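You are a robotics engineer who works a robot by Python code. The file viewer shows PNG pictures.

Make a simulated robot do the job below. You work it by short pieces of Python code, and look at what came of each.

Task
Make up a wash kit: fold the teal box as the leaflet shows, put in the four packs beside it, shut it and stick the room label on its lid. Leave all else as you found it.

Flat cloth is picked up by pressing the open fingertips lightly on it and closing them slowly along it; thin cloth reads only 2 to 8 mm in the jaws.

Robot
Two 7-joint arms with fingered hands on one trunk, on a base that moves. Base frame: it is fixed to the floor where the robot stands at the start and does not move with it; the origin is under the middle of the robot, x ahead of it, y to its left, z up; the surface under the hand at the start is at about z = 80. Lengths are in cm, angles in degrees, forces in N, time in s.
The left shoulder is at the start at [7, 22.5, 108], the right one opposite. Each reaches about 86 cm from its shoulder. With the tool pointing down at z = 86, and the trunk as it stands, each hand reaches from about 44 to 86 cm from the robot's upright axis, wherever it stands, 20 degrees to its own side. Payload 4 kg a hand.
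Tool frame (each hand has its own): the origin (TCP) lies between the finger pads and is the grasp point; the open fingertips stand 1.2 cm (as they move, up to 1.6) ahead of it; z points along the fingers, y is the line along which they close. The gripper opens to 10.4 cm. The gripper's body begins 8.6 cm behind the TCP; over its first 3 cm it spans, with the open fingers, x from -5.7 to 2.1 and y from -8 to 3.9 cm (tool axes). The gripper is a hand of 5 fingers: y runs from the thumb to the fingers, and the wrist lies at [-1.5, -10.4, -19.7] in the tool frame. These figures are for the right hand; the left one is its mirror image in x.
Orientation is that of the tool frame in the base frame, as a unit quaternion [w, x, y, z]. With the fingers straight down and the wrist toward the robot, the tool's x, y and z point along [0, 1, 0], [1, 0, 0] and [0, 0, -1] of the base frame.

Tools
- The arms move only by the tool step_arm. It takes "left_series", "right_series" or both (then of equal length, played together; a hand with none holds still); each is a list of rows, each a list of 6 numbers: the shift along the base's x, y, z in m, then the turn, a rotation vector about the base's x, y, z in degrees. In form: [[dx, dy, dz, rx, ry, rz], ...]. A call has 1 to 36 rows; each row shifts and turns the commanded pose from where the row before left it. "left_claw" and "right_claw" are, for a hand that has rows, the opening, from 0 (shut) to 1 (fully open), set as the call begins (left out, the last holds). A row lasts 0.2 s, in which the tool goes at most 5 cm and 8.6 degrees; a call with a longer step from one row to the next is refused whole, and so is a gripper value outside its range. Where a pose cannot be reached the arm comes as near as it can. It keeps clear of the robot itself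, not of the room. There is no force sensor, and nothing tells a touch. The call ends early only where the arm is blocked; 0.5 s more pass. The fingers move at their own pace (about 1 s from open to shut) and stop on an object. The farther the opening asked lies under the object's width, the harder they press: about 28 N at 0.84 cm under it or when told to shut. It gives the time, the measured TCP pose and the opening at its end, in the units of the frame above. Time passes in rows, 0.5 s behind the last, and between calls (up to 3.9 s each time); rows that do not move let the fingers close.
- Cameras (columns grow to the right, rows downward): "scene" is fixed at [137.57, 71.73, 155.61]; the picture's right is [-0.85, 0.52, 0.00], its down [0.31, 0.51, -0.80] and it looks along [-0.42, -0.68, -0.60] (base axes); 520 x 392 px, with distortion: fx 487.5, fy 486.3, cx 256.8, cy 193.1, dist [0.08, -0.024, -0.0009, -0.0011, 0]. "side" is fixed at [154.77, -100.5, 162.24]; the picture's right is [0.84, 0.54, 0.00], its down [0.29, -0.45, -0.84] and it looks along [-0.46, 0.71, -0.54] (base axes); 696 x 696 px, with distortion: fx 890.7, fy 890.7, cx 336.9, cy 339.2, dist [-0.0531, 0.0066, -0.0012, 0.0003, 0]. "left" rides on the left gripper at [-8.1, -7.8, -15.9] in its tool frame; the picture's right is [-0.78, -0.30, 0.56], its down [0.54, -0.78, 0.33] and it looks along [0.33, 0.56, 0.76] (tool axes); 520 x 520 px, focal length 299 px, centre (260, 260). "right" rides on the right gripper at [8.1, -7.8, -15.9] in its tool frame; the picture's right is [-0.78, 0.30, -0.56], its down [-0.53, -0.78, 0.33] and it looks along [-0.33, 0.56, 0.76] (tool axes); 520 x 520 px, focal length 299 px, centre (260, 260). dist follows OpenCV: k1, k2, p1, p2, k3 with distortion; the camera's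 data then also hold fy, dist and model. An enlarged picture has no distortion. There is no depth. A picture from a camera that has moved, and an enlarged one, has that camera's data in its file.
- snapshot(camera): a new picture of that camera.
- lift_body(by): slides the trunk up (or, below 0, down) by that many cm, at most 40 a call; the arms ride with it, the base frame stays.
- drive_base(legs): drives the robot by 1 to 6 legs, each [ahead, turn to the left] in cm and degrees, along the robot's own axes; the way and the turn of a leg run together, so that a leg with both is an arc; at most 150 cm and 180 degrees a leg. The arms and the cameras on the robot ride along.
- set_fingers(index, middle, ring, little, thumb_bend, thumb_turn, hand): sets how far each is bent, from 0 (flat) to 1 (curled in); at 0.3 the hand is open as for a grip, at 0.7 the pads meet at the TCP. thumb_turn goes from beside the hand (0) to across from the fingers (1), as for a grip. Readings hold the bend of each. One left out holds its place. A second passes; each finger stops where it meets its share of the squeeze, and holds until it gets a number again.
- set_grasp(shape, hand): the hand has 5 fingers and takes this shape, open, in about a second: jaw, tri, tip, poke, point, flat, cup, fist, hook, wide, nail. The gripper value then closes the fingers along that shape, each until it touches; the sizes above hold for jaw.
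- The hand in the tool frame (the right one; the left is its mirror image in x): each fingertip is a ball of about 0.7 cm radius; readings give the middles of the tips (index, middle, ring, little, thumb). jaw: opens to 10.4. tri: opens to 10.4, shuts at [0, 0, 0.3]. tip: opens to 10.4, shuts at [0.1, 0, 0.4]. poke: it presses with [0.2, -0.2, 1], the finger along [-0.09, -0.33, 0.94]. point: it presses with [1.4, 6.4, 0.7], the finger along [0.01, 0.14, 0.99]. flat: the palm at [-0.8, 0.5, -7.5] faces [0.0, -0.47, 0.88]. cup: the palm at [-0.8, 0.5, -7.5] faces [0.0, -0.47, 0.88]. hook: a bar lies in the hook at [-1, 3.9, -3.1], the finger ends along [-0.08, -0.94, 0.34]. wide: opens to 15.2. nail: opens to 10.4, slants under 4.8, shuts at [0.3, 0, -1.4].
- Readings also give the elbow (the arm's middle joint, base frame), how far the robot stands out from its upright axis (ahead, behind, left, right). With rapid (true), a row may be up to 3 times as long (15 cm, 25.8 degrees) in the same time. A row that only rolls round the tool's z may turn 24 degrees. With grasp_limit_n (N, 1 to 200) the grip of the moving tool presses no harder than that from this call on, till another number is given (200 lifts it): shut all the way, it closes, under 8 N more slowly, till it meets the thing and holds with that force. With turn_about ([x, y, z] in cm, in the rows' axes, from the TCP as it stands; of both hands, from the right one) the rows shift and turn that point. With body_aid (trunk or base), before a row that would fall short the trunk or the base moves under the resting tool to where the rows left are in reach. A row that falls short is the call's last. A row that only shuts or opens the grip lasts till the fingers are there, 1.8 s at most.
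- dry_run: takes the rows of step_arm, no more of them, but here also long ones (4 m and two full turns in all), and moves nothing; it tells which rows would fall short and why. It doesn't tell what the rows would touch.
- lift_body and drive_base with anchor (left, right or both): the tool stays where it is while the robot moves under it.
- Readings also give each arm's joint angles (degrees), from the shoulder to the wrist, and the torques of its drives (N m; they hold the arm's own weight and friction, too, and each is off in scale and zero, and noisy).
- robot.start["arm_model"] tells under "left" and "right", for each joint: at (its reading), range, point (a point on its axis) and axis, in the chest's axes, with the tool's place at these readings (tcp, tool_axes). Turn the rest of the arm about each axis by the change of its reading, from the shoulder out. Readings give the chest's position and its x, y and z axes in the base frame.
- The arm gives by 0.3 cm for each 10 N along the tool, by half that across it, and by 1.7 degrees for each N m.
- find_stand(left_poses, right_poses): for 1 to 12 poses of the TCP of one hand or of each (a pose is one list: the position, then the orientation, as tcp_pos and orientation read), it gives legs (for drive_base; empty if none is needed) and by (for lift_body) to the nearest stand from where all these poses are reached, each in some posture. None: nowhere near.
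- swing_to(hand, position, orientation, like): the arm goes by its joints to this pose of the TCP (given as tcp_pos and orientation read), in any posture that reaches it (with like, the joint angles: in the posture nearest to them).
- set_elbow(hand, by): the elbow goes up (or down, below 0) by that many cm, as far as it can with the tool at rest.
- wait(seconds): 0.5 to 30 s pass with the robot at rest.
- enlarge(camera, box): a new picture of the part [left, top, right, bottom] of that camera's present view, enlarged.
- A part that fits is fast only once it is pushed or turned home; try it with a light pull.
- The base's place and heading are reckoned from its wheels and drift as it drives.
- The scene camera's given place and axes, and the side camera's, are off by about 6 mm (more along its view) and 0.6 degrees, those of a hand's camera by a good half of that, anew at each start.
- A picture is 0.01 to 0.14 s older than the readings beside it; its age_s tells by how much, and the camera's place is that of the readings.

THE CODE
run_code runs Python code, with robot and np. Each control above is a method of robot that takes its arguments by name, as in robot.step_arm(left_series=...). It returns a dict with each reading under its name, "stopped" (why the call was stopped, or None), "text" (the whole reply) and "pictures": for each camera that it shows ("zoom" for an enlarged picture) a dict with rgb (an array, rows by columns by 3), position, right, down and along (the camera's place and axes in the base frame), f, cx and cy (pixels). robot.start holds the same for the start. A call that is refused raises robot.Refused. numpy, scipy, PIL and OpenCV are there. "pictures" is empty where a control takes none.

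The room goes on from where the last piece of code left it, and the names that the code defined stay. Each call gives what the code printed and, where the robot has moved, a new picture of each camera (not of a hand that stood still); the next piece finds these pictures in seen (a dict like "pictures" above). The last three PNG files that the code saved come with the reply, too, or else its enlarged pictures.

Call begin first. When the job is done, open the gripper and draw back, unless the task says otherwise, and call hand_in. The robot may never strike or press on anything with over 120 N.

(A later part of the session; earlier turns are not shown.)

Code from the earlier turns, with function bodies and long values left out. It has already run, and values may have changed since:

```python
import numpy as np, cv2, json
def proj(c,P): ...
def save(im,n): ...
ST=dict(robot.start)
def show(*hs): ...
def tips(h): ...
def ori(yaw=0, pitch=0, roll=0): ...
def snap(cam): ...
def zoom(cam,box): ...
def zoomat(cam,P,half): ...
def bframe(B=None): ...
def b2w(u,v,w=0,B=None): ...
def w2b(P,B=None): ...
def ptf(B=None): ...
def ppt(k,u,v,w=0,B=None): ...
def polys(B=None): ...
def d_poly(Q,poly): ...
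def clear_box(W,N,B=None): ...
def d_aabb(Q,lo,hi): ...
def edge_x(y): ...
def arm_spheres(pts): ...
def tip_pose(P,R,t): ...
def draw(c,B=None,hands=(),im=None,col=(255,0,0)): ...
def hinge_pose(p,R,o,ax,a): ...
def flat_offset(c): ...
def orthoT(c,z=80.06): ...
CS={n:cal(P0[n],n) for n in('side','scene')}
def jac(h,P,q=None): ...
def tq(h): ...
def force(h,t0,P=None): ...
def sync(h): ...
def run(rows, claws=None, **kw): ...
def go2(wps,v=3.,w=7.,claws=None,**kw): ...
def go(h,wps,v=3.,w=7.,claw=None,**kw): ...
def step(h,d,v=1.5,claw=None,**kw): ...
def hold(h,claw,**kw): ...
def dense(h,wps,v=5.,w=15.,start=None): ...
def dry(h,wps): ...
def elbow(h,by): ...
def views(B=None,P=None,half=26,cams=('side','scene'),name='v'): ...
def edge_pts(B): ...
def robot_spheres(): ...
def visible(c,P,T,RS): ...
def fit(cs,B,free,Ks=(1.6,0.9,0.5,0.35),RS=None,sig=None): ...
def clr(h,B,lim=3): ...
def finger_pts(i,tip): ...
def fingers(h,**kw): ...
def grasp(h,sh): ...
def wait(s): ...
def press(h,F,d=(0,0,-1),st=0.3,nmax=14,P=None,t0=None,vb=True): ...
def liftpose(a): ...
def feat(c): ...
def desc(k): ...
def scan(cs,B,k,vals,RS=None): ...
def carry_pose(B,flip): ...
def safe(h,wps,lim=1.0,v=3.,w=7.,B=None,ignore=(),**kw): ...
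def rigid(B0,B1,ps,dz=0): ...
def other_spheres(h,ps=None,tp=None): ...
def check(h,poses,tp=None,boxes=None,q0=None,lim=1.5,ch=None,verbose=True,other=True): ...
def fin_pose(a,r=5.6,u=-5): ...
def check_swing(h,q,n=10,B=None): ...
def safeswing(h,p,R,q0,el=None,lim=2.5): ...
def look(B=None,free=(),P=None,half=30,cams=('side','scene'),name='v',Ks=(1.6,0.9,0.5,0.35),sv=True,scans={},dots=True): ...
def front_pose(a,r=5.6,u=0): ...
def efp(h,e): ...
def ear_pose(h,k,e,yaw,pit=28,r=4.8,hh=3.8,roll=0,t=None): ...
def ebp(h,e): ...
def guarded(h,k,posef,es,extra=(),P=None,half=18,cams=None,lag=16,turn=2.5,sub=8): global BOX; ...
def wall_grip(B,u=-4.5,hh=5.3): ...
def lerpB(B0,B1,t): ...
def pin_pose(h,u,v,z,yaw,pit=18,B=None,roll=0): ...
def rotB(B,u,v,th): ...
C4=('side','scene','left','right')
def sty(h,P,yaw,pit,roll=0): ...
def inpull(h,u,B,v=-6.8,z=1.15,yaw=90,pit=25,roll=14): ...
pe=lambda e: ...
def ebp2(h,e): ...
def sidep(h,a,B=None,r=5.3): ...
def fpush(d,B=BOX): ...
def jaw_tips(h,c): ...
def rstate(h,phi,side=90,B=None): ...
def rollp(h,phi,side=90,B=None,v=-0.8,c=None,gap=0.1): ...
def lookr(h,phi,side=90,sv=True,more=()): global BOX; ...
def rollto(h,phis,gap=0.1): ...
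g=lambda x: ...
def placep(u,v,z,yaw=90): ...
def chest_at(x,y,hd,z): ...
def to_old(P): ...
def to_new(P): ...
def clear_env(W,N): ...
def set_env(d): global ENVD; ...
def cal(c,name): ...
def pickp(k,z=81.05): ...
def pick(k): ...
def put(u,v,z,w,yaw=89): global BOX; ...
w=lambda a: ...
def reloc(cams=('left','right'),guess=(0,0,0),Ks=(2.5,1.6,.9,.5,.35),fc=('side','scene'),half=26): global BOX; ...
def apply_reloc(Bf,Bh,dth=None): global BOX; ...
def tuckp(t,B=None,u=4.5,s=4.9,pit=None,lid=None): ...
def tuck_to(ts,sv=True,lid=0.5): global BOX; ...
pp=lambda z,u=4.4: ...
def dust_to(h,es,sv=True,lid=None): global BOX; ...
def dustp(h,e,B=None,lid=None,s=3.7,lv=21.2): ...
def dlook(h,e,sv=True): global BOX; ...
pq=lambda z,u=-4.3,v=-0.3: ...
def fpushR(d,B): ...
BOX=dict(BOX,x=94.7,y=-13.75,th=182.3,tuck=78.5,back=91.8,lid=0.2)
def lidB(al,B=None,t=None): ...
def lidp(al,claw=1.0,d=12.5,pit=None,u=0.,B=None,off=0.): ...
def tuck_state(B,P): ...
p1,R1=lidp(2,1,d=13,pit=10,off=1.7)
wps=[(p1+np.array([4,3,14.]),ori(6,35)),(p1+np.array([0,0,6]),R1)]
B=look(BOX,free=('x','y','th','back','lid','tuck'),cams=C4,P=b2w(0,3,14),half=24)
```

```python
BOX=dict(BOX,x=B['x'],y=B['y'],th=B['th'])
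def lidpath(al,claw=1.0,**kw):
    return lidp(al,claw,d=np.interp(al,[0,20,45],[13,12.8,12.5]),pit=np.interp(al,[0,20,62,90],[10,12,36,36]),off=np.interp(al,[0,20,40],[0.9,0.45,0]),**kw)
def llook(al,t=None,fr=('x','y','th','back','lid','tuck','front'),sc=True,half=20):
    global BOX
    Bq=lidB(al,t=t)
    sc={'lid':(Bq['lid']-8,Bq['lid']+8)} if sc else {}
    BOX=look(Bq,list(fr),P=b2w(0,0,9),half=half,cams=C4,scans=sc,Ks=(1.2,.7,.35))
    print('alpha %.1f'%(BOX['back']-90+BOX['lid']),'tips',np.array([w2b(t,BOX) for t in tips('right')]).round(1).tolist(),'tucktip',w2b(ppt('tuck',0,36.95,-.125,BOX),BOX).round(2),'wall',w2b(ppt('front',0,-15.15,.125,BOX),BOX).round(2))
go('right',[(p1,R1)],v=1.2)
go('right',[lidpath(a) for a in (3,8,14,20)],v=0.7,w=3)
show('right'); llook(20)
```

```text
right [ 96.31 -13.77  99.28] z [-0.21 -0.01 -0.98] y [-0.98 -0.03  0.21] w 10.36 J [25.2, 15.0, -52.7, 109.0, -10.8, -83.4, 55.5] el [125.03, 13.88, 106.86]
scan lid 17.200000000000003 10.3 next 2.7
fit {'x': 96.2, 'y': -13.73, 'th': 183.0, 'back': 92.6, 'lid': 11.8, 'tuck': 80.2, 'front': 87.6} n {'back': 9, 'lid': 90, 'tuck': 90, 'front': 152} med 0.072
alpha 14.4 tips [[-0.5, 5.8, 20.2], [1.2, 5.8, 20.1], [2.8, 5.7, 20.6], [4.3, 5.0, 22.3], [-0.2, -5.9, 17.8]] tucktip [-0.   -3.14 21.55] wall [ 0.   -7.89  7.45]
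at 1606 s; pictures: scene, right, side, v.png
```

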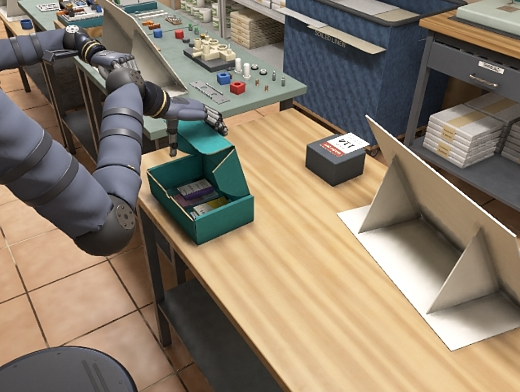

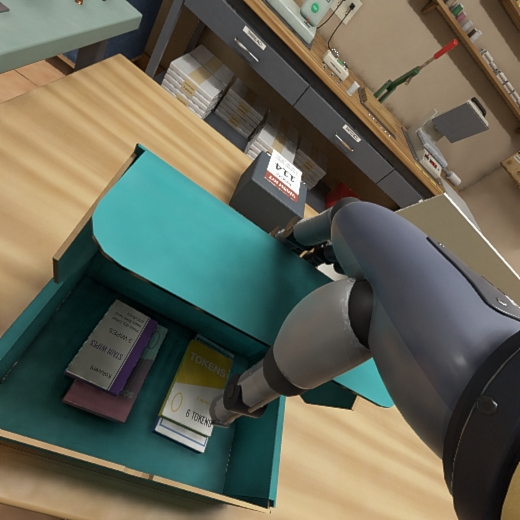

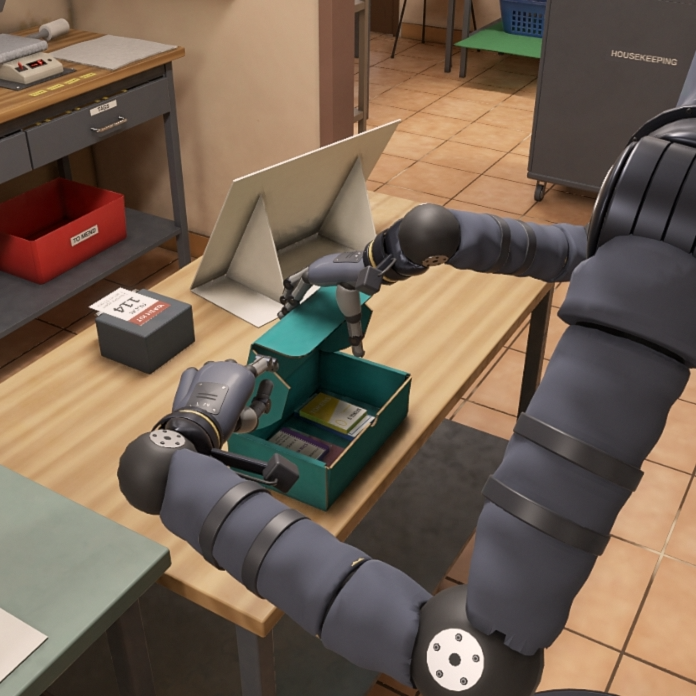

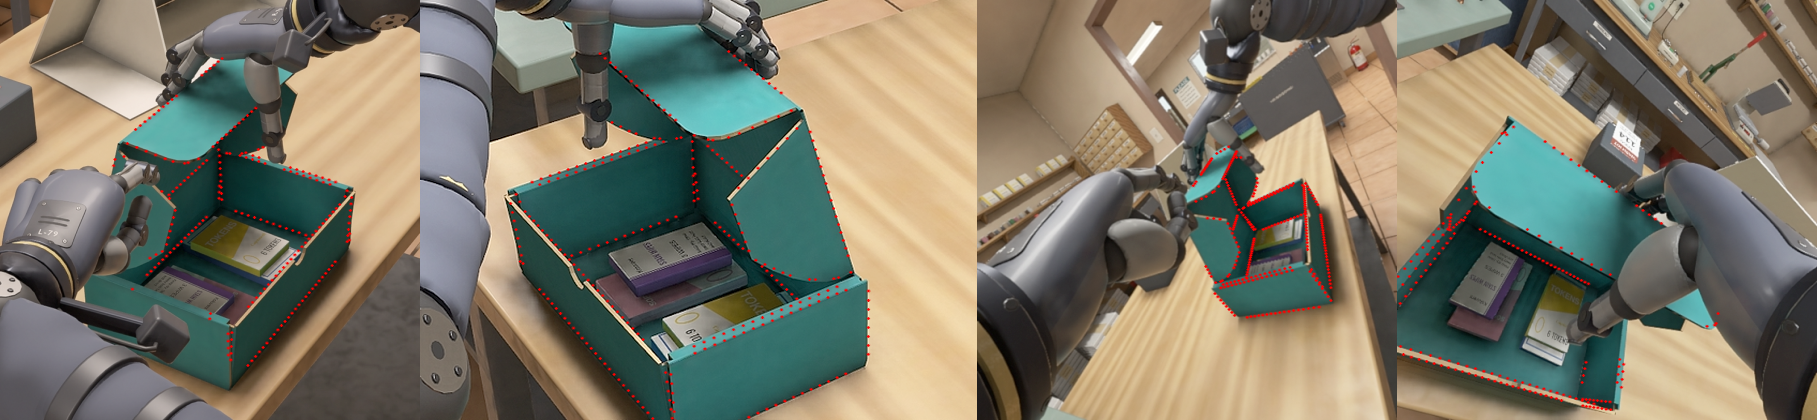

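```python
BOX=look(BOX,['x','y','th','back','lid','tuck','front','dustP','dustM'],P=b2w(0,0,9),half=20,cams=C4,Ks=(.7,.35),sv=False)
def lpin(z,v=-2.,u=-12.0,yaw=-72,pit=30,B=None):
    P=b2w(u,v,0,B or BOX);P[2]=z; return sty('left',P,yaw,pit)
zt=80+7.5+0.7
for al in (14,30,50,70,88):
    check('left',[lpin(zt)],boxes=[lidB(al)],lim=2.0)
wps=[lpin(zt+6,u=-15.5),lpin(zt+1.5,u=-12.6),lpin(zt+0.8)]
check('left',dense('left',wps,3,10),boxes=[BOX]*30,lim=2.0);
```

```text
fit {'x': 96.28, 'y': -13.7, 'th': 183.05, 'back': 92.5, 'lid': 12.1, 'tuck': 80.2, 'front': 88.2, 'dustP': 91.4, 'dustM': 89.4} n {'back': 11, 'lid': 88, 'tuck': 86, 'front': 149, 'dustP': 43, 'dustM': 56} med 0.063
0 [ 99.3 -31.2  85. ] ik 0.0 [ 16  24 -20  64 100 -65 -97] el [133. -50. 107.] {'efM': (0.74, 'index3'), 'sideM': (-0.13, 'index3'), 'topM': (-0.15, 'index3'), 'inM': (0.01, 'index3')}
0 [ 99.3 -31.2  85. ] ik 0.0 [ 16  24 -20  64 100 -65 -97] el [133. -50. 107.] {'efM': (0.74, 'index3'), 'dustM': (1.17, 'index3'), 'sideM': (-0.13, 'index3'), 'topM': (-0.15, 'index3'), 'inM': (0.01, 'index3')}
0 [ 99.3 -31.2  85. ] ik 0.0 [ 16  24 -20  64 100 -65 -97] el [133. -50. 107.] {'efM': (0.74, 'index3'), 'dustM': (0.12, 'index3'), 'sideM': (-0.13, 'index3'), 'topM': (-0.15, 'index3'), 'inM': (0.01, 'index3')}
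0 [ 99.3 -31.2  85. ] ik 0.0 [ 16  24 -20  64 100 -65 -97] el [133. -50. 107.] {'lid': (1.99, 'index3'), 'efM': (0.74, 'index3'), 'dustM': (0.16, 'index3'), 'sideM': (-0.13, 'index3'), 'topM': (-0.15, 'index3'), 'inM': (0.01, 'index3')}
0 [ 99.3 -31.2  85. ] ik 0.0 [ 16  24 -20  64 100 -65 -97] el [133. -50. 107.] {'lid': (0.22, 'index3'), 'efM': (0.74, 'index3'), 'dustM': (0.22, 'index3'), 'sideM': (-0.13, 'index3'), 'topM': (-0.15, 'index3'), 'inM': (0.01, 'index3')}
0 [101.6 -36.4  99.3] ik 0.0 [  7  38 -10  90 109 -66 -81] el [138. -57. 110.] {}
1 [100.9 -35.8  96.6] ik 0.0 [  9  36 -13  86 107 -67 -83] el [137. -56. 109.] {}
2 [100.2 -35.3  93.8] ik 0.0 [ 12  34 -15  81 104 -67 -86] el [136. -55. 109.] {}
3 [ 99.5 -34.7  91. ] ik 0.0 [ 14  31 -18  75 102 -67 -88] el [134. -54. 109.] {}
4 [ 99.4 -33.2  88.8] ik 0.0 [ 15  29 -19  72 101 -66 -91] el [134. -53. 108.] {}
5 [ 99.3 -31.8  86.6] ik 0.0 [ 15  26 -20  68 101 -65 -95] el [133. -51. 107.] {'sideM': (1.39, 'index3'), 'topM': (1.39, 'index3'), 'inM': (1.61, 'index3')}
6 [ 99.3 -31.2  85.8] ik 0.0 [ 15  25 -20  66 100 -64 -96] el [133. -51. 107.] {'efM': (1.46, 'index3'), 'sideM': (0.66, 'index3'), 'topM': (0.65, 'index3'), 'inM': (0.73, 'index3')}
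at 1606 s; pictures: 1709_zoom.png, 1710_zoom.png
```

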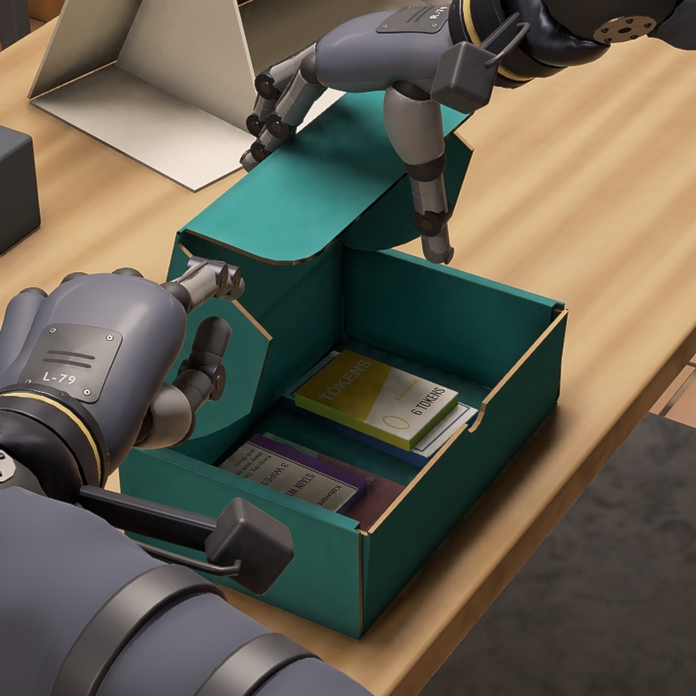

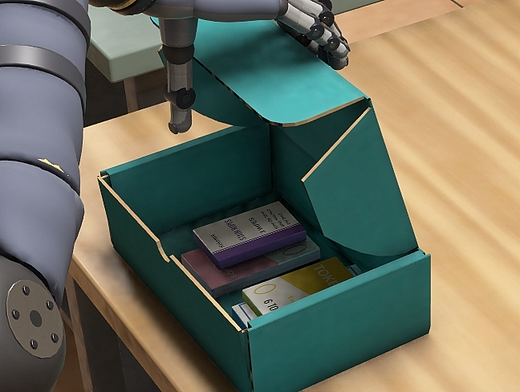

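```python
go('left',wps,v=1.5,w=5); show('left'); print(w2b(tips('left')[0],BOX))
P=tips('left')[0]; ims=[]
for cam in ('side','scene'):
    c=zoomat(cam,P-[0,0,1],5); im=c['rgb'].copy()
    for Q,col in [(P,(255,0,0)),(b2w(-11.83,-2,7.55,BOX),(255,255,0)),(b2w(-11.83,1,7.55,BOX),(255,255,0)),(b2w(-11.83,-5,7.55,BOX),(255,255,0))]:
        u,w_=proj(c,np.array([Q]))[0]; cv2.circle(im,(int(u),int(w_)),3,col,-1)
    ims.append(cv2.resize(im,None,fx=600/im.shape[0],fy=600/im.shape[0]))
save(np.hstack(ims),'pin')
```

```text
left [ 99.68 -31.25  85.97] z [-0.16  0.47 -0.87] y [-0.27  0.82  0.5 ] w 9.58 J [14.3, 25.0, -19.2, 67.9, 99.5, -64.4, -94.9] el [133.99, -50.66, 106.88]
[-12.06  -2.46   9.06]
at 1610 s; pictures: scene, left, side, pin.png
```

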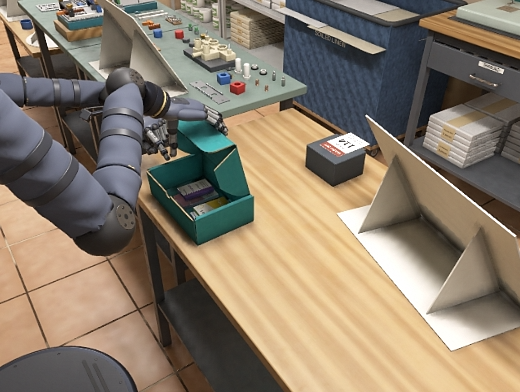

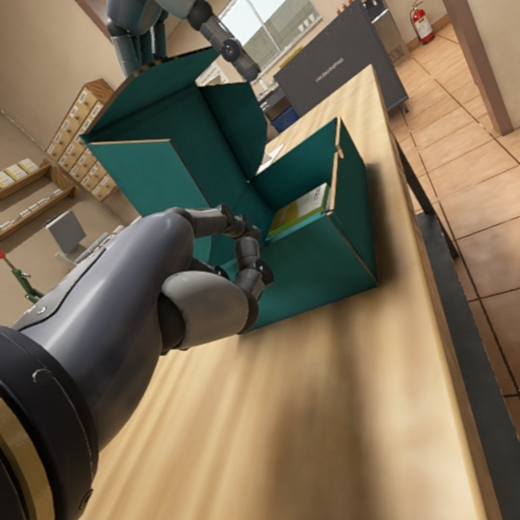

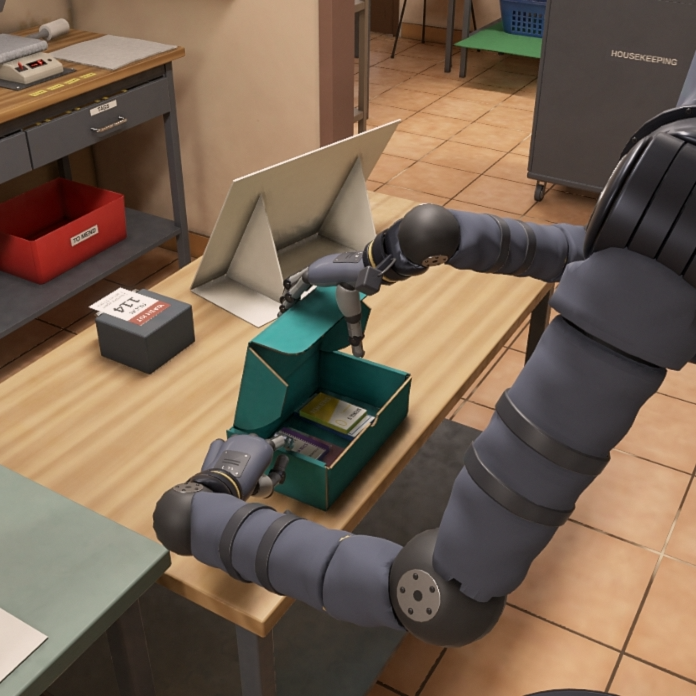

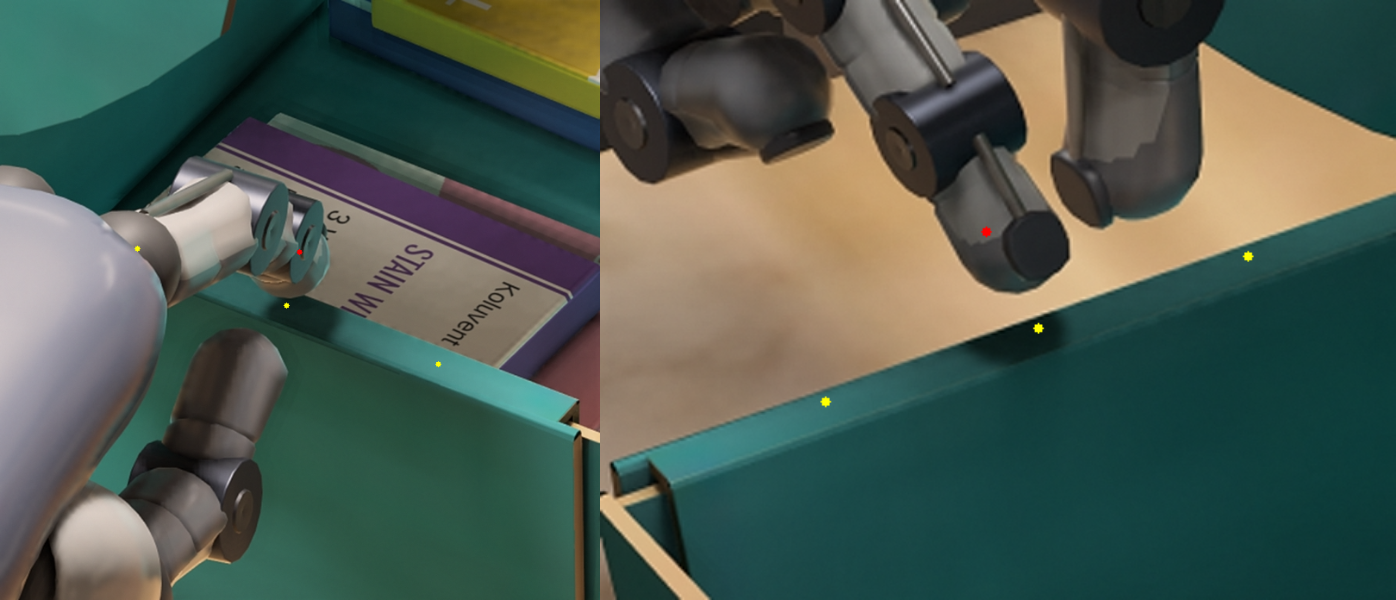

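```python
tL=press('left',10,st=0.25,nmax=8)
print(w2b(tips('left')[0],BOX))
```

```text
0 tip [ 99.24 -25.47  88.64] F [ 0.4 -1.2  0.3]
1 tip [ 99.31 -25.59  88.41] F [-0.2  0.2  0.4]
2 tip [ 99.21 -25.56  88.28] F [ 0.1 -2.1  2.2]
3 tip [ 99.08 -25.39  88.34] F [ 0.7 -2.2  3.9]
4 tip [ 99.   -25.33  88.35] F [ 0.5 -1.6  6.2]
5 tip [ 99.08 -25.32  88.26] F [ 0.7 -1.8  8.9]
6 tip [ 99.07 -25.44  88.03] F [ 1.  -2.  11.9]
[-11.88  -2.16   8.03]
at 1615 s; pictures: scene, left, side
```

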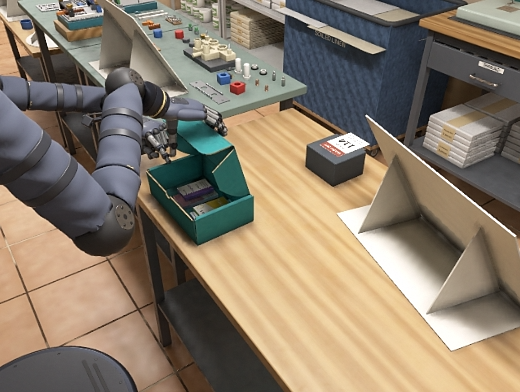

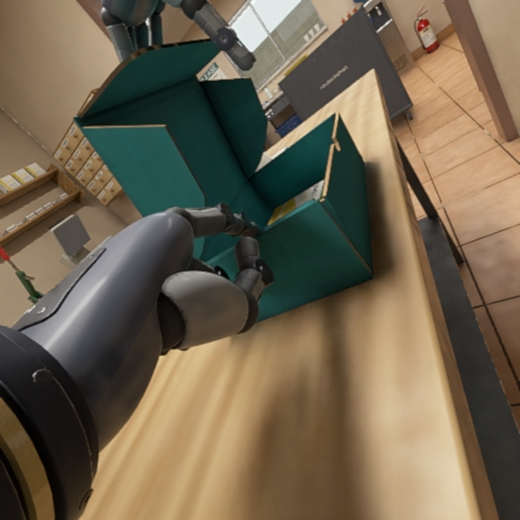

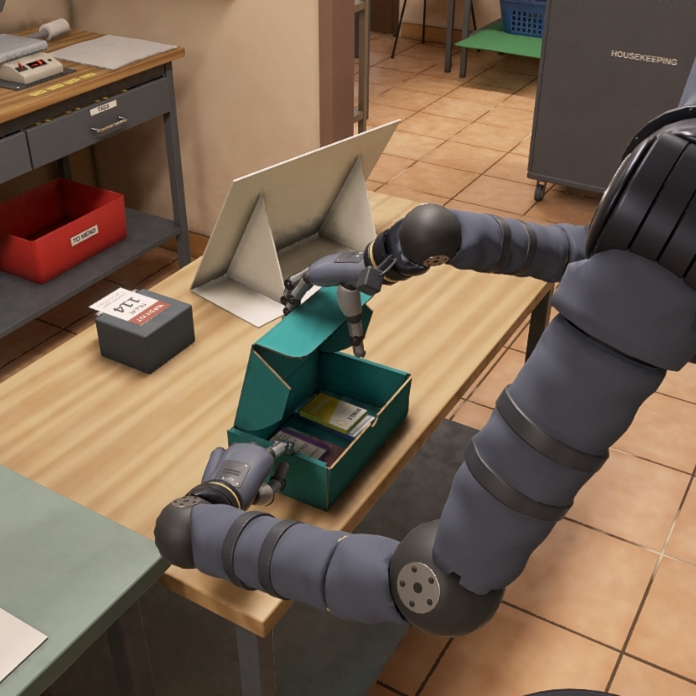

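```python
llook(15,sc=False)
go('right',[lidpath(a) for a in (18,24,30,35)],v=0.7,w=3)
show('right'); llook(35,fr=('x','y','th','back','lid','tuck','front','dustP','dustM')); print(w2b(tips('left')[0],BOX),force('left',tL))
```

```text
fit {'x': 96.38, 'y': -13.74, 'th': 183.21, 'back': 92.0, 'lid': 13.1, 'tuck': 79.2, 'front': 88.1} n {'back': 12, 'lid': 113, 'tuck': 91, 'front': 149} med 0.046
alpha 15.1 tips [[-0.5, 5.0, 19.9], [1.2, 5.9, 20.1], [2.8, 5.8, 20.6], [4.3, 5.1, 22.3], [-0.2, -5.8, 17.8]] tucktip [ 0.   -3.24 21.54] wall [-0.   -7.83  7.45]
right [100.96 -13.51  96.86] z [-0.35 -0.02 -0.94] y [-0.93 -0.05  0.35] w 10.32 J [16.6, 19.5, -59.7, 114.0, -26.7, -77.8, 63.9] el [129.83, 16.54, 105.55]
scan lid 32.99179653677133 18.8 next 0.0
fit {'x': 96.4, 'y': -13.74, 'th': 183.27, 'back': 91.2, 'lid': 34.4, 'tuck': 77.8, 'front': 88.2, 'dustP': 89.1, 'dustM': 89.8} n {'back': 7, 'lid': 101, 'tuck': 96, 'front': 144, 'dustP': 42, 'dustM': 41} med 0.05
alpha 35.7 tips [[-0.6, 1.1, 18.7], [1.2, 1.1, 18.6], [2.8, 1.0, 19.1], [4.3, 0.1, 20.6], [-0.1, -10.1, 14.6]] tucktip [-0.   -7.44 17.06] wall [ 0.   -7.81  7.45]
[-11.76  -2.11   8.1 ] [ 0.68  0.59 14.25]
at 1619 s; pictures: scene, right, left, side, v.png
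```

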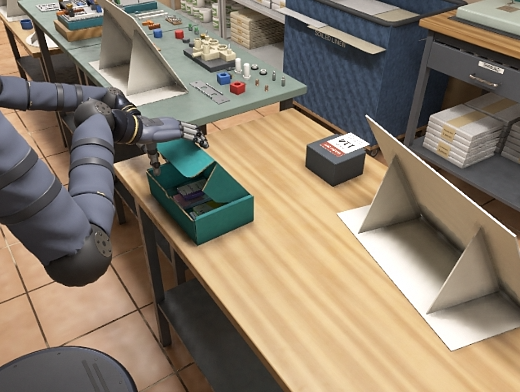

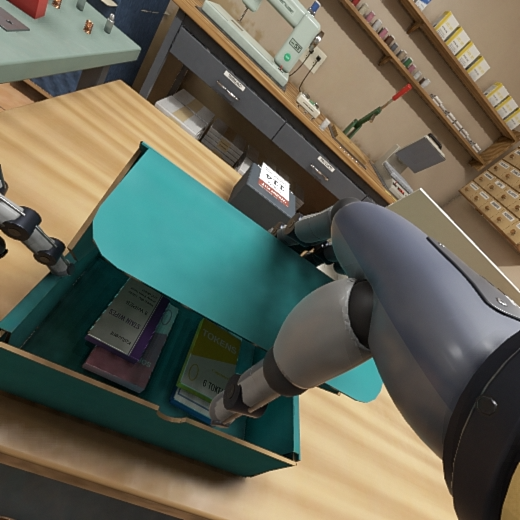

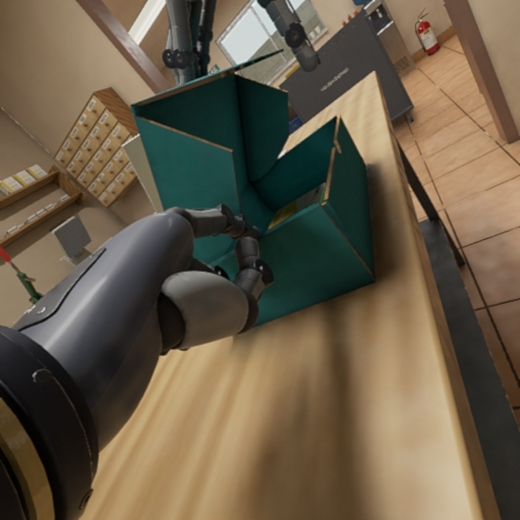

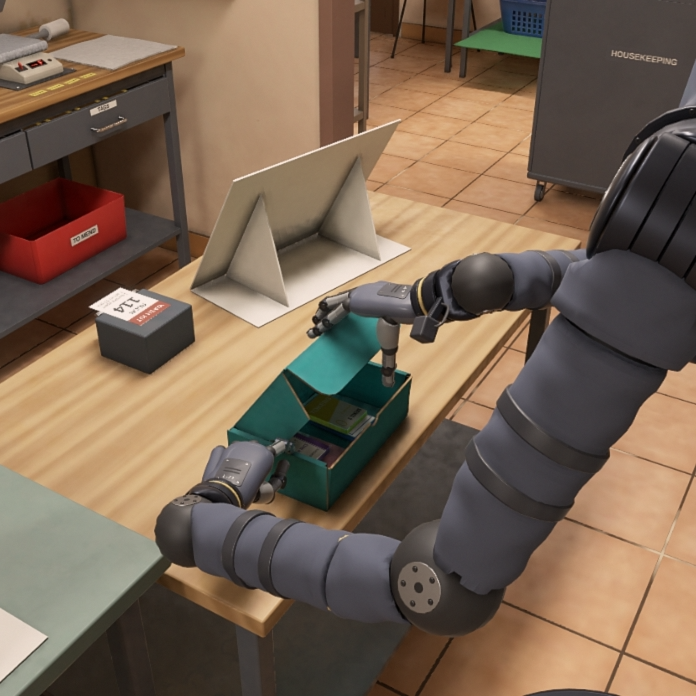

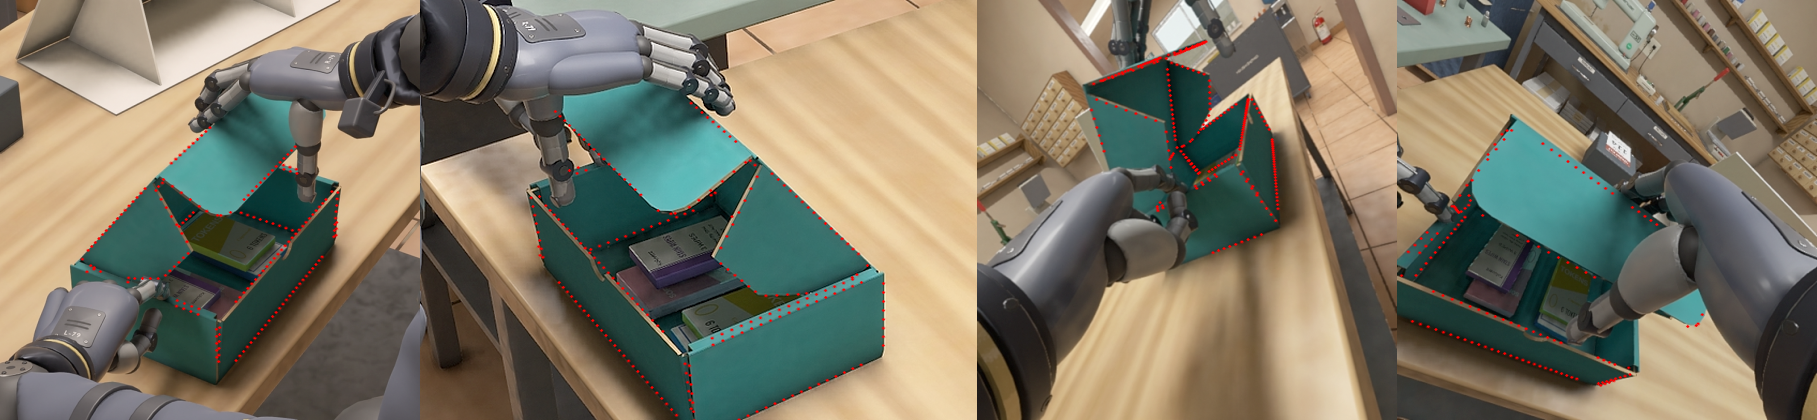

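```python
go('right',[lidpath(a) for a in (39,43,47)],v=0.7,w=3)
show('right'); llook(47,fr=('x','y','th','back','lid','tuck','front','dustP','dustM')); print(w2b(tips('left')[0],BOX),force('left',tL))
P=tips('left')[0]; ims=[]
for cam,hf in (('side',6),('right',6)):
    if cam in CS: c=zoomat(cam,P,hf)
    else:
        c0=snap(cam); u,w_=proj(c0,np.array([P]))[0]; u=np.clip(u,60,460); c=zoom(cam,[int(u-60),int(w_-60),int(u+60),int(w_+60)])
    im=c['rgb']; ims.append(cv2.resize((255*(im/255.)**0.7).astype(np.uint8),None,fx=600/im.shape[0],fy=600/im.shape[0]))
save(np.hstack(ims),'pin')
```

```text
right [102.64 -13.41  94.45] z [-0.46 -0.02 -0.89] y [-0.89 -0.04  0.46] w 10.02 J [11.4, 21.0, -63.3, 111.3, -40.5, -71.8, 72.7] el [132.52, 17.76, 105.06]
scan lid 44.77524136093544 17.0 next 4.1
fit {'x': 96.39, 'y': -13.74, 'th': 183.18, 'back': 91.7, 'lid': 44.6, 'tuck': 76.1, 'front': 87.8, 'dustP': 88.7, 'dustM': 93.0} n {'back': 56, 'lid': 100, 'tuck': 91, 'front': 121, 'dustP': 29, 'dustM': 26} med 0.046
alpha 46.3 tips [[-0.6, -1.0, 16.8], [1.1, -0.9, 16.8], [2.8, -1.0, 17.3], [4.3, -2.1, 18.7], [-0.1, -11.4, 11.5]] tucktip [ 0.   -9.1  14.31] wall [-0.   -7.86  7.45]
[-11.8   -2.21   8.15] [ 0.53  0.18 14.74]
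at 1620 s; pictures: scene, right, side, v.png, pin.png
```

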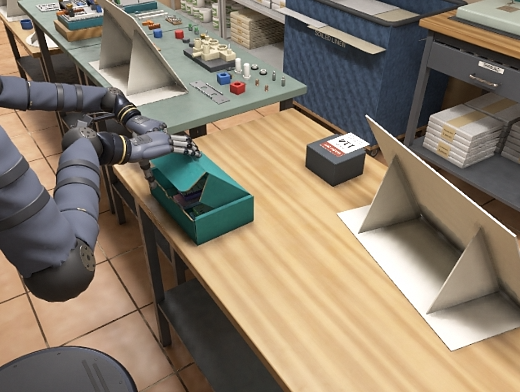

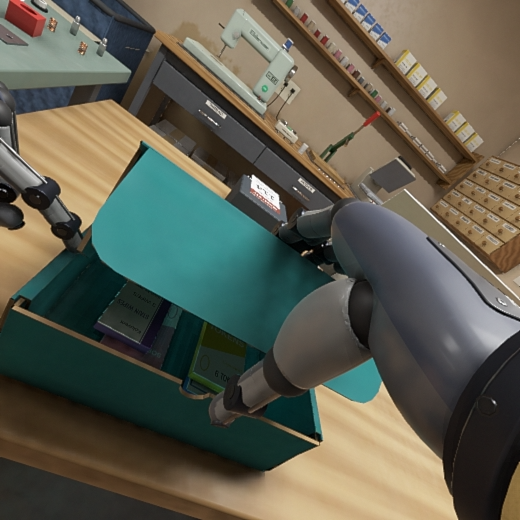

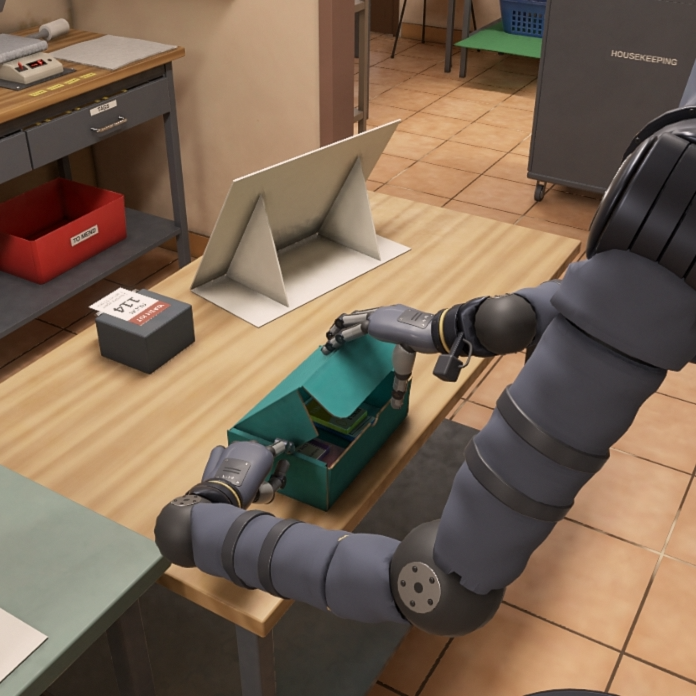

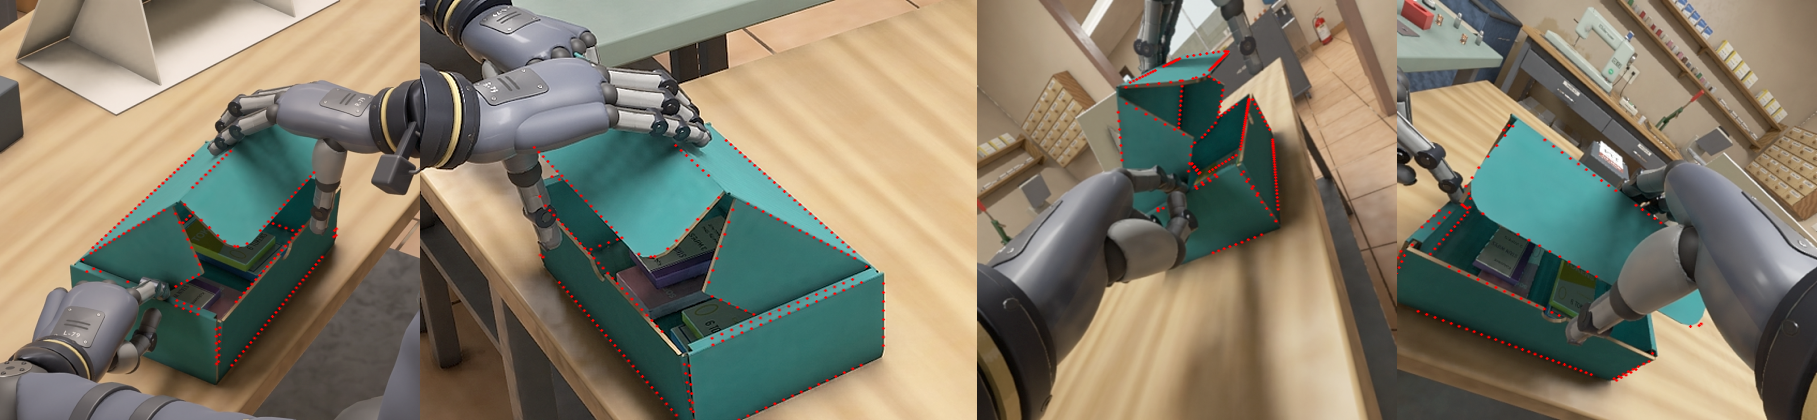

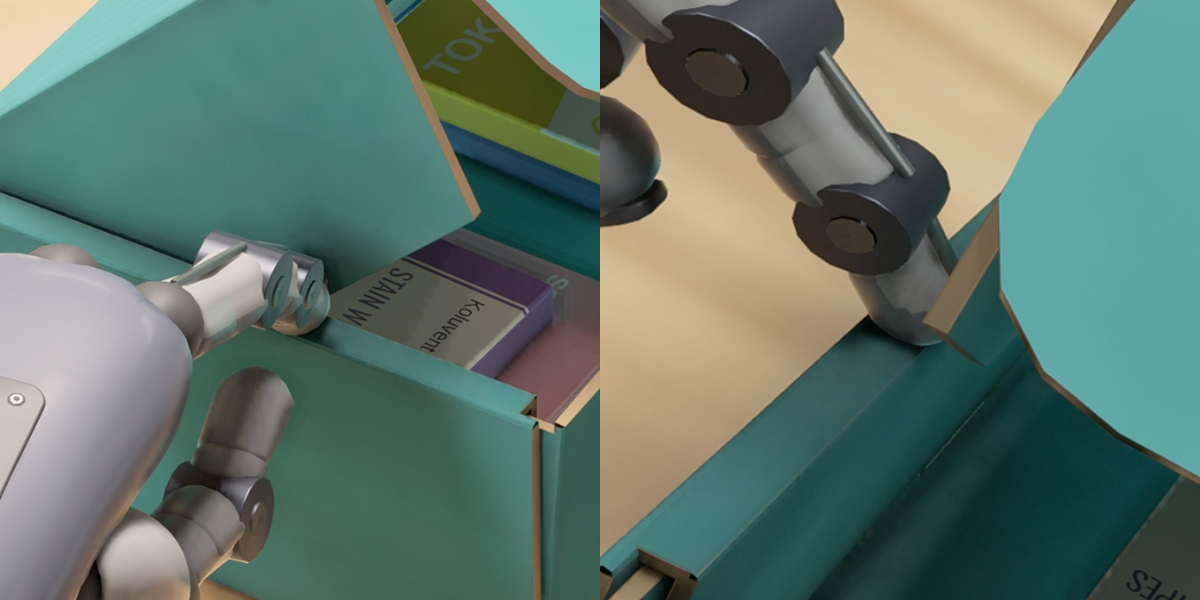

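```python
BOX.update(dustM=91,dustP=90,tuck=77.5)
print(np.array(ST['right_fingertips']))
def tuckcalc(al,c,pit=36,d=12.5):
    p,R=lidp(al,c,d=d,pit=pit); th=p+R@jaw_tips('right',c)[4]
    ts=[t for t in np.arange(60,125,.25) if tuck_state(lidB(al,t=t),th)[2]<=-0.825]
    t=max(ts[0],77.5); Bt=lidB(al,t=t)
    print('al',al,'claw',c,'pit',pit,'d',d,'thumb',w2b(th,BOX)[1:].round(1),'t',ts[0],'s',tuck_state(Bt,th)[1].round(1),'tip',w2b(ppt('tuck',0,36.95,-.125,Bt),BOX)[1:].round(2))
for pit,d in ((36,12.5),(36,12.0),(42,12.5),(30,12.0)):
    for c in (.7,.6,.5,.45,.4,.35): tuckcalc(61,c,pit,d)
    print()
```

```text
[[ 0.62  5.76  0.37]
 [-1.09  5.81  0.41]
 [-2.77  6.03 -0.08]
 [-4.25  5.75 -1.85]
 [-0.01 -5.95  0.21]]
al 61 claw 0.7 pit 36 d 12.5 thumb [-10.1   9.4] t 85.75 s 7.0 tip [-9.39  9.15]
al 61 claw 0.6 pit 36 d 12.5 thumb [-9.2 10. ] t 89.25 s 6.0 tip [-9.04  8.93]
al 61 claw 0.5 pit 36 d 12.5 thumb [-8.4 10.6] t 94.0 s 5.0 tip [-8.54  8.66]
al 61 claw 0.45 pit 36 d 12.5 thumb [-8.  10.9] t 97.25 s 4.5 tip [-8.19  8.5 ]
al 61 claw 0.4 pit 36 d 12.5 thumb [-7.6 11.2] t 101.0 s 4.0 tip [-7.77  8.34]
al 61 claw 0.35 pit 36 d 12.5 thumb [-7.2 11.5] t 105.75 s 3.6 tip [-7.23  8.18]

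al 61 claw 0.7 pit 36 d 12.0 thumb [-9.6  9.1] t 90.0 s 6.9 tip [-8.96  8.88]
al 61 claw 0.6 pit 36 d 12.0 thumb [-8.8  9.7] t 94.0 s 5.9 tip [-8.54  8.66]
al 61 claw 0.5 pit 36 d 12.0 thumb [-8.  10.3] t 99.75 s 5.0 tip [-7.91  8.39]
al 61 claw 0.45 pit 36 d 12.0 thumb [-7.6 10.6] t 103.5 s 4.5 tip [-7.49  8.25]
al 61 claw 0.4 pit 36 d 12.0 thumb [-7.2 10.9] t 107.75 s 4.1 tip [-7.    8.13]
al 61 claw 0.35 pit 36 d 12.0 thumb [-6.7 11.2] t 113.25 s 3.6 tip [-6.36  8.02]

al 61 claw 0.7 pit 42 d 12.5 thumb [-9.5  8.7] t 92.5 s 7.2 tip [-8.7   8.74]
al 61 claw 0.6 pit 42 d 12.5 thumb [-8.8  9.4] t 96.0 s 6.2 tip [-8.33  8.56]
al 61 claw 0.5 pit 42 d 12.5 thumb [-8. 10.] t 100.75 s 5.3 tip [-7.8   8.35]
al 61 claw 0.45 pit 42 d 12.5 thumb [-7.6 10.4] t 103.75 s 4.8 tip [-7.46  8.24]
al 61 claw 0.4 pit 42 d 12.5 thumb [-7.2 10.7] t 107.25 s 4.3 tip [-7.06  8.14]
al 61 claw 0.35 pit 42 d 12.5 thumb [-6.9 11.1] t 111.75 s 3.8 tip [-6.54  8.04]

al 61 claw 0.7 pit 30 d 12.0 thumb [-10.1   9.9] t 83.0 s 6.6 tip [-9.65  9.34]
al 61 claw 0.6 pit 30 d 12.0 thumb [-9.2 10.4] t 87.25 s 5.6 tip [-9.24  9.05]
al 61 claw 0.5 pit 30 d 12.0 thumb [-8.3 10.9] t 93.0 s 4.7 tip [-8.65  8.71]
al 61 claw 0.45 pit 30 d 12.0 thumb [-7.9 11.2] t 97.0 s 4.2 tip [-8.22  8.51]
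al 61 claw 0.4 pit 30 d 12.0 thumb [-7.5 11.4] t 101.75 s 3.7 tip [-7.69  8.31]
al 61 claw 0.35 pit 30 d 12.0 thumb [-7.  11.7] t 107.75 s 3.3 tip [-7.    8.13]
at 1620 s; pictures: none, as the robot has not moved
```

```python
for c in (1,.8,.7,.6,.55,.5): tuckcalc(58,c,20,12.3)
go('right',[lidp(52,1,d=12.4,pit=24),lidp(58,1,d=12.3,pit=20)],v=0.7,w=3)
for c in (.85,.7,.58):
    go('right',[lidp(58,c,d=12.3,pit=20)],v=1.0,claw=c)
show('right'); print(np.array(ST['right_fingertips'])); llook(58,fr=('x','y','th','back','lid','tuck','front')); print(w2b(tips('left')[0],BOX),force('left',tL), tuck_state(BOX,tips('right')[4]))
```

```text
al 58 claw 1 pit 20 d 12.3 thumb [-13.5  10.9] t 65.75 s 9.1 tip [-10.01  10.68]
al 58 claw 0.8 pit 20 d 12.3 thumb [-11.6  11.6] t 69.25 s 7.2 tip [-10.01  10.68]
al 58 claw 0.7 pit 20 d 12.3 thumb [-10.6  12. ] t 72.0 s 6.3 tip [-10.01  10.68]
al 58 claw 0.6 pit 20 d 12.3 thumb [-9.7 12.3] t 75.75 s 5.4 tip [-10.01  10.68]
al 58 claw 0.55 pit 20 d 12.3 thumb [-9.2 12.5] t 78.0 s 4.9 tip [-9.97 10.64]
al 58 claw 0.5 pit 20 d 12.3 thumb [-8.7 12.6] t 80.75 s 4.4 tip [-9.74 10.41]
right [102.66 -13.23  93.75] z [-0.35 -0.02 -0.94] y [-0.94 -0.05  0.35] w 7.91 J [13.5, 20.4, -61.3, 111.9, -30.2, -74.8, 67.7] el [131.47, 17.56, 105.22]
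[[ 0.57  4.62  0.42]
 [-1.11  4.89  0.38]
 [-2.66  4.43 -0.02]
 [-4.16  4.53 -1.35]
 [ 0.03 -4.09  0.4 ]]
scan lid 53.31585233201329 15.6 next 3.0
fit {'x': 96.42, 'y': -13.72, 'th': 183.13, 'back': 91.6, 'lid': 53.0, 'tuck': 79.6, 'front': 87.9} n {'back': 52, 'lid': 119, 'tuck': 73, 'front': 129} med 0.036
alpha 54.5 tips [[-0.4, -1.8, 15.0], [1.3, -1.5, 15.1], [2.8, -2.1, 15.3], [4.3, -2.5, 16.6], [0.1, -9.9, 12.0]] tucktip [-0.   -9.61 11.55] wall [-0.   -7.85  7.45]
[-11.74  -2.03   8.17] [ 0.53 -0.51 14.29] [ 0.1   6.76 -0.65]
at 1624 s; pictures: scene, right, left, side, v.png
```

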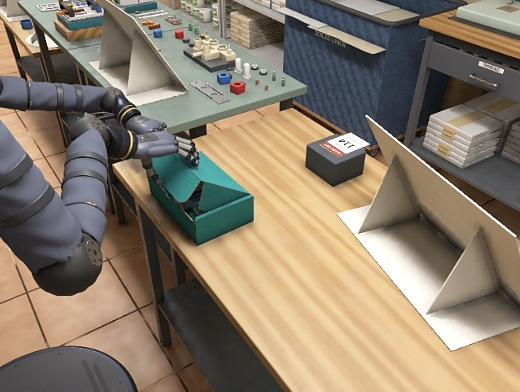

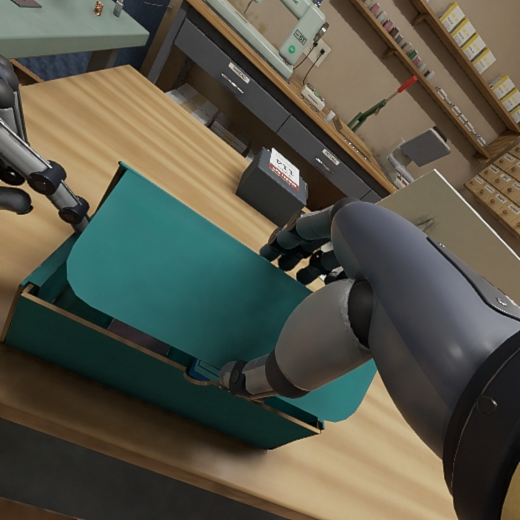

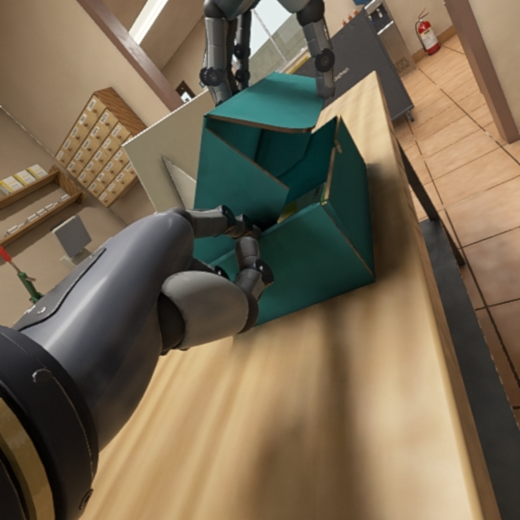

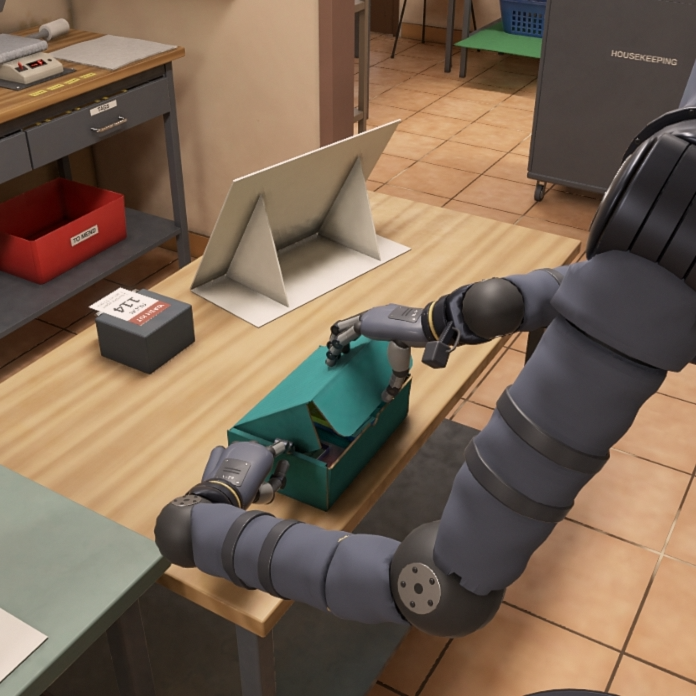

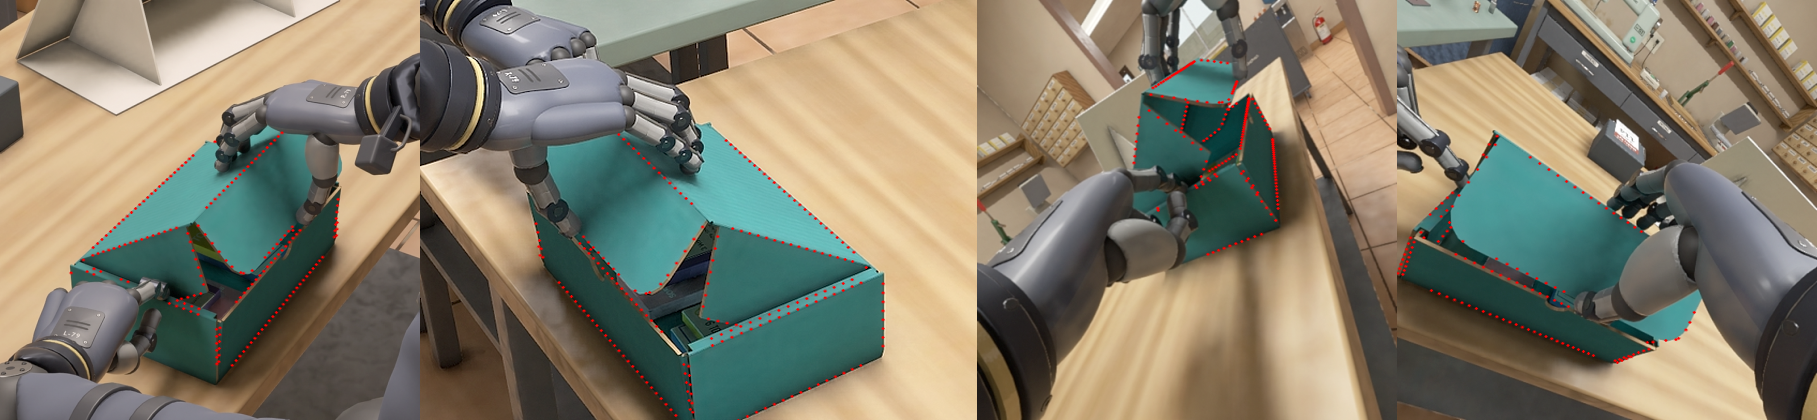

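```python
wait(0.5); show('right'); print(np.array(ST['right_fingertips']),ST['right_bend']); llook(55,fr=('x','y','th','back','lid','tuck','front')); print(tuck_state(BOX,tips('right')[4]))
def closeup(P,hf=5,cams=('side','scene','left','right'),name='cu',px=50,H=480):
    ims=[]
    for cam in cams:
        if cam in CS: c=zoomat(cam,P,hf)
        else:
            c0=snap(cam); u,w_=proj(c0,np.array([P]))[0]; u=np.clip(u,px,520-px); w_=np.clip(w_,px,520-px); c=zoom(cam,[int(u-px),int(w_-px),int(u+px),int(w_+px)])
        im=c['rgb']; im=cv2.resize((255*(im/255.)**0.7).astype(np.uint8),(int(im.shape[1]*H/im.shape[0]),H)); 
        if im.shape[1]>H: o=(im.shape[1]-H)//2; im=im[:,o:o+H]
        ims.append(im)
    save(np.hstack(ims),name)
closeup(tips('right')[4])
```

```text
right [102.62 -13.24  93.75] z [-0.35 -0.02 -0.94] y [-0.94 -0.05  0.35] w 6.76 J [13.5, 20.4, -61.3, 111.8, -30.3, -74.8, 67.8] el [131.23, 17.25, 105.13]
[[ 0.5   4.23  0.38]
 [-1.14  4.22  0.39]
 [-2.65  4.02 -0.06]
 [-4.38  4.16 -1.24]
 [ 0.02 -3.7   0.39]] [0.43, 0.42, 0.45, 0.45, 0.45, 0.99]
scan lid 54.42652918487245 16.9 next 2.4
fit {'x': 96.42, 'y': -13.73, 'th': 183.11, 'back': 91.5, 'lid': 54.6, 'tuck': 79.5, 'front': 87.9} n {'back': 52, 'lid': 124, 'tuck': 70, 'front': 128} med 0.036
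alpha 56.1 tips [[-0.3, -2.1, 14.9], [1.3, -2.1, 14.9], [2.8, -2.5, 15.2], [4.5, -2.8, 16.4], [0.1, -9.5, 12.1]] tucktip [-0.   -9.71 11.08] wall [-0.   -7.85  7.45]
[ 0.11  5.96 -0.72]
at 1624 s; pictures: scene, right, side, v.png, cu.png
```

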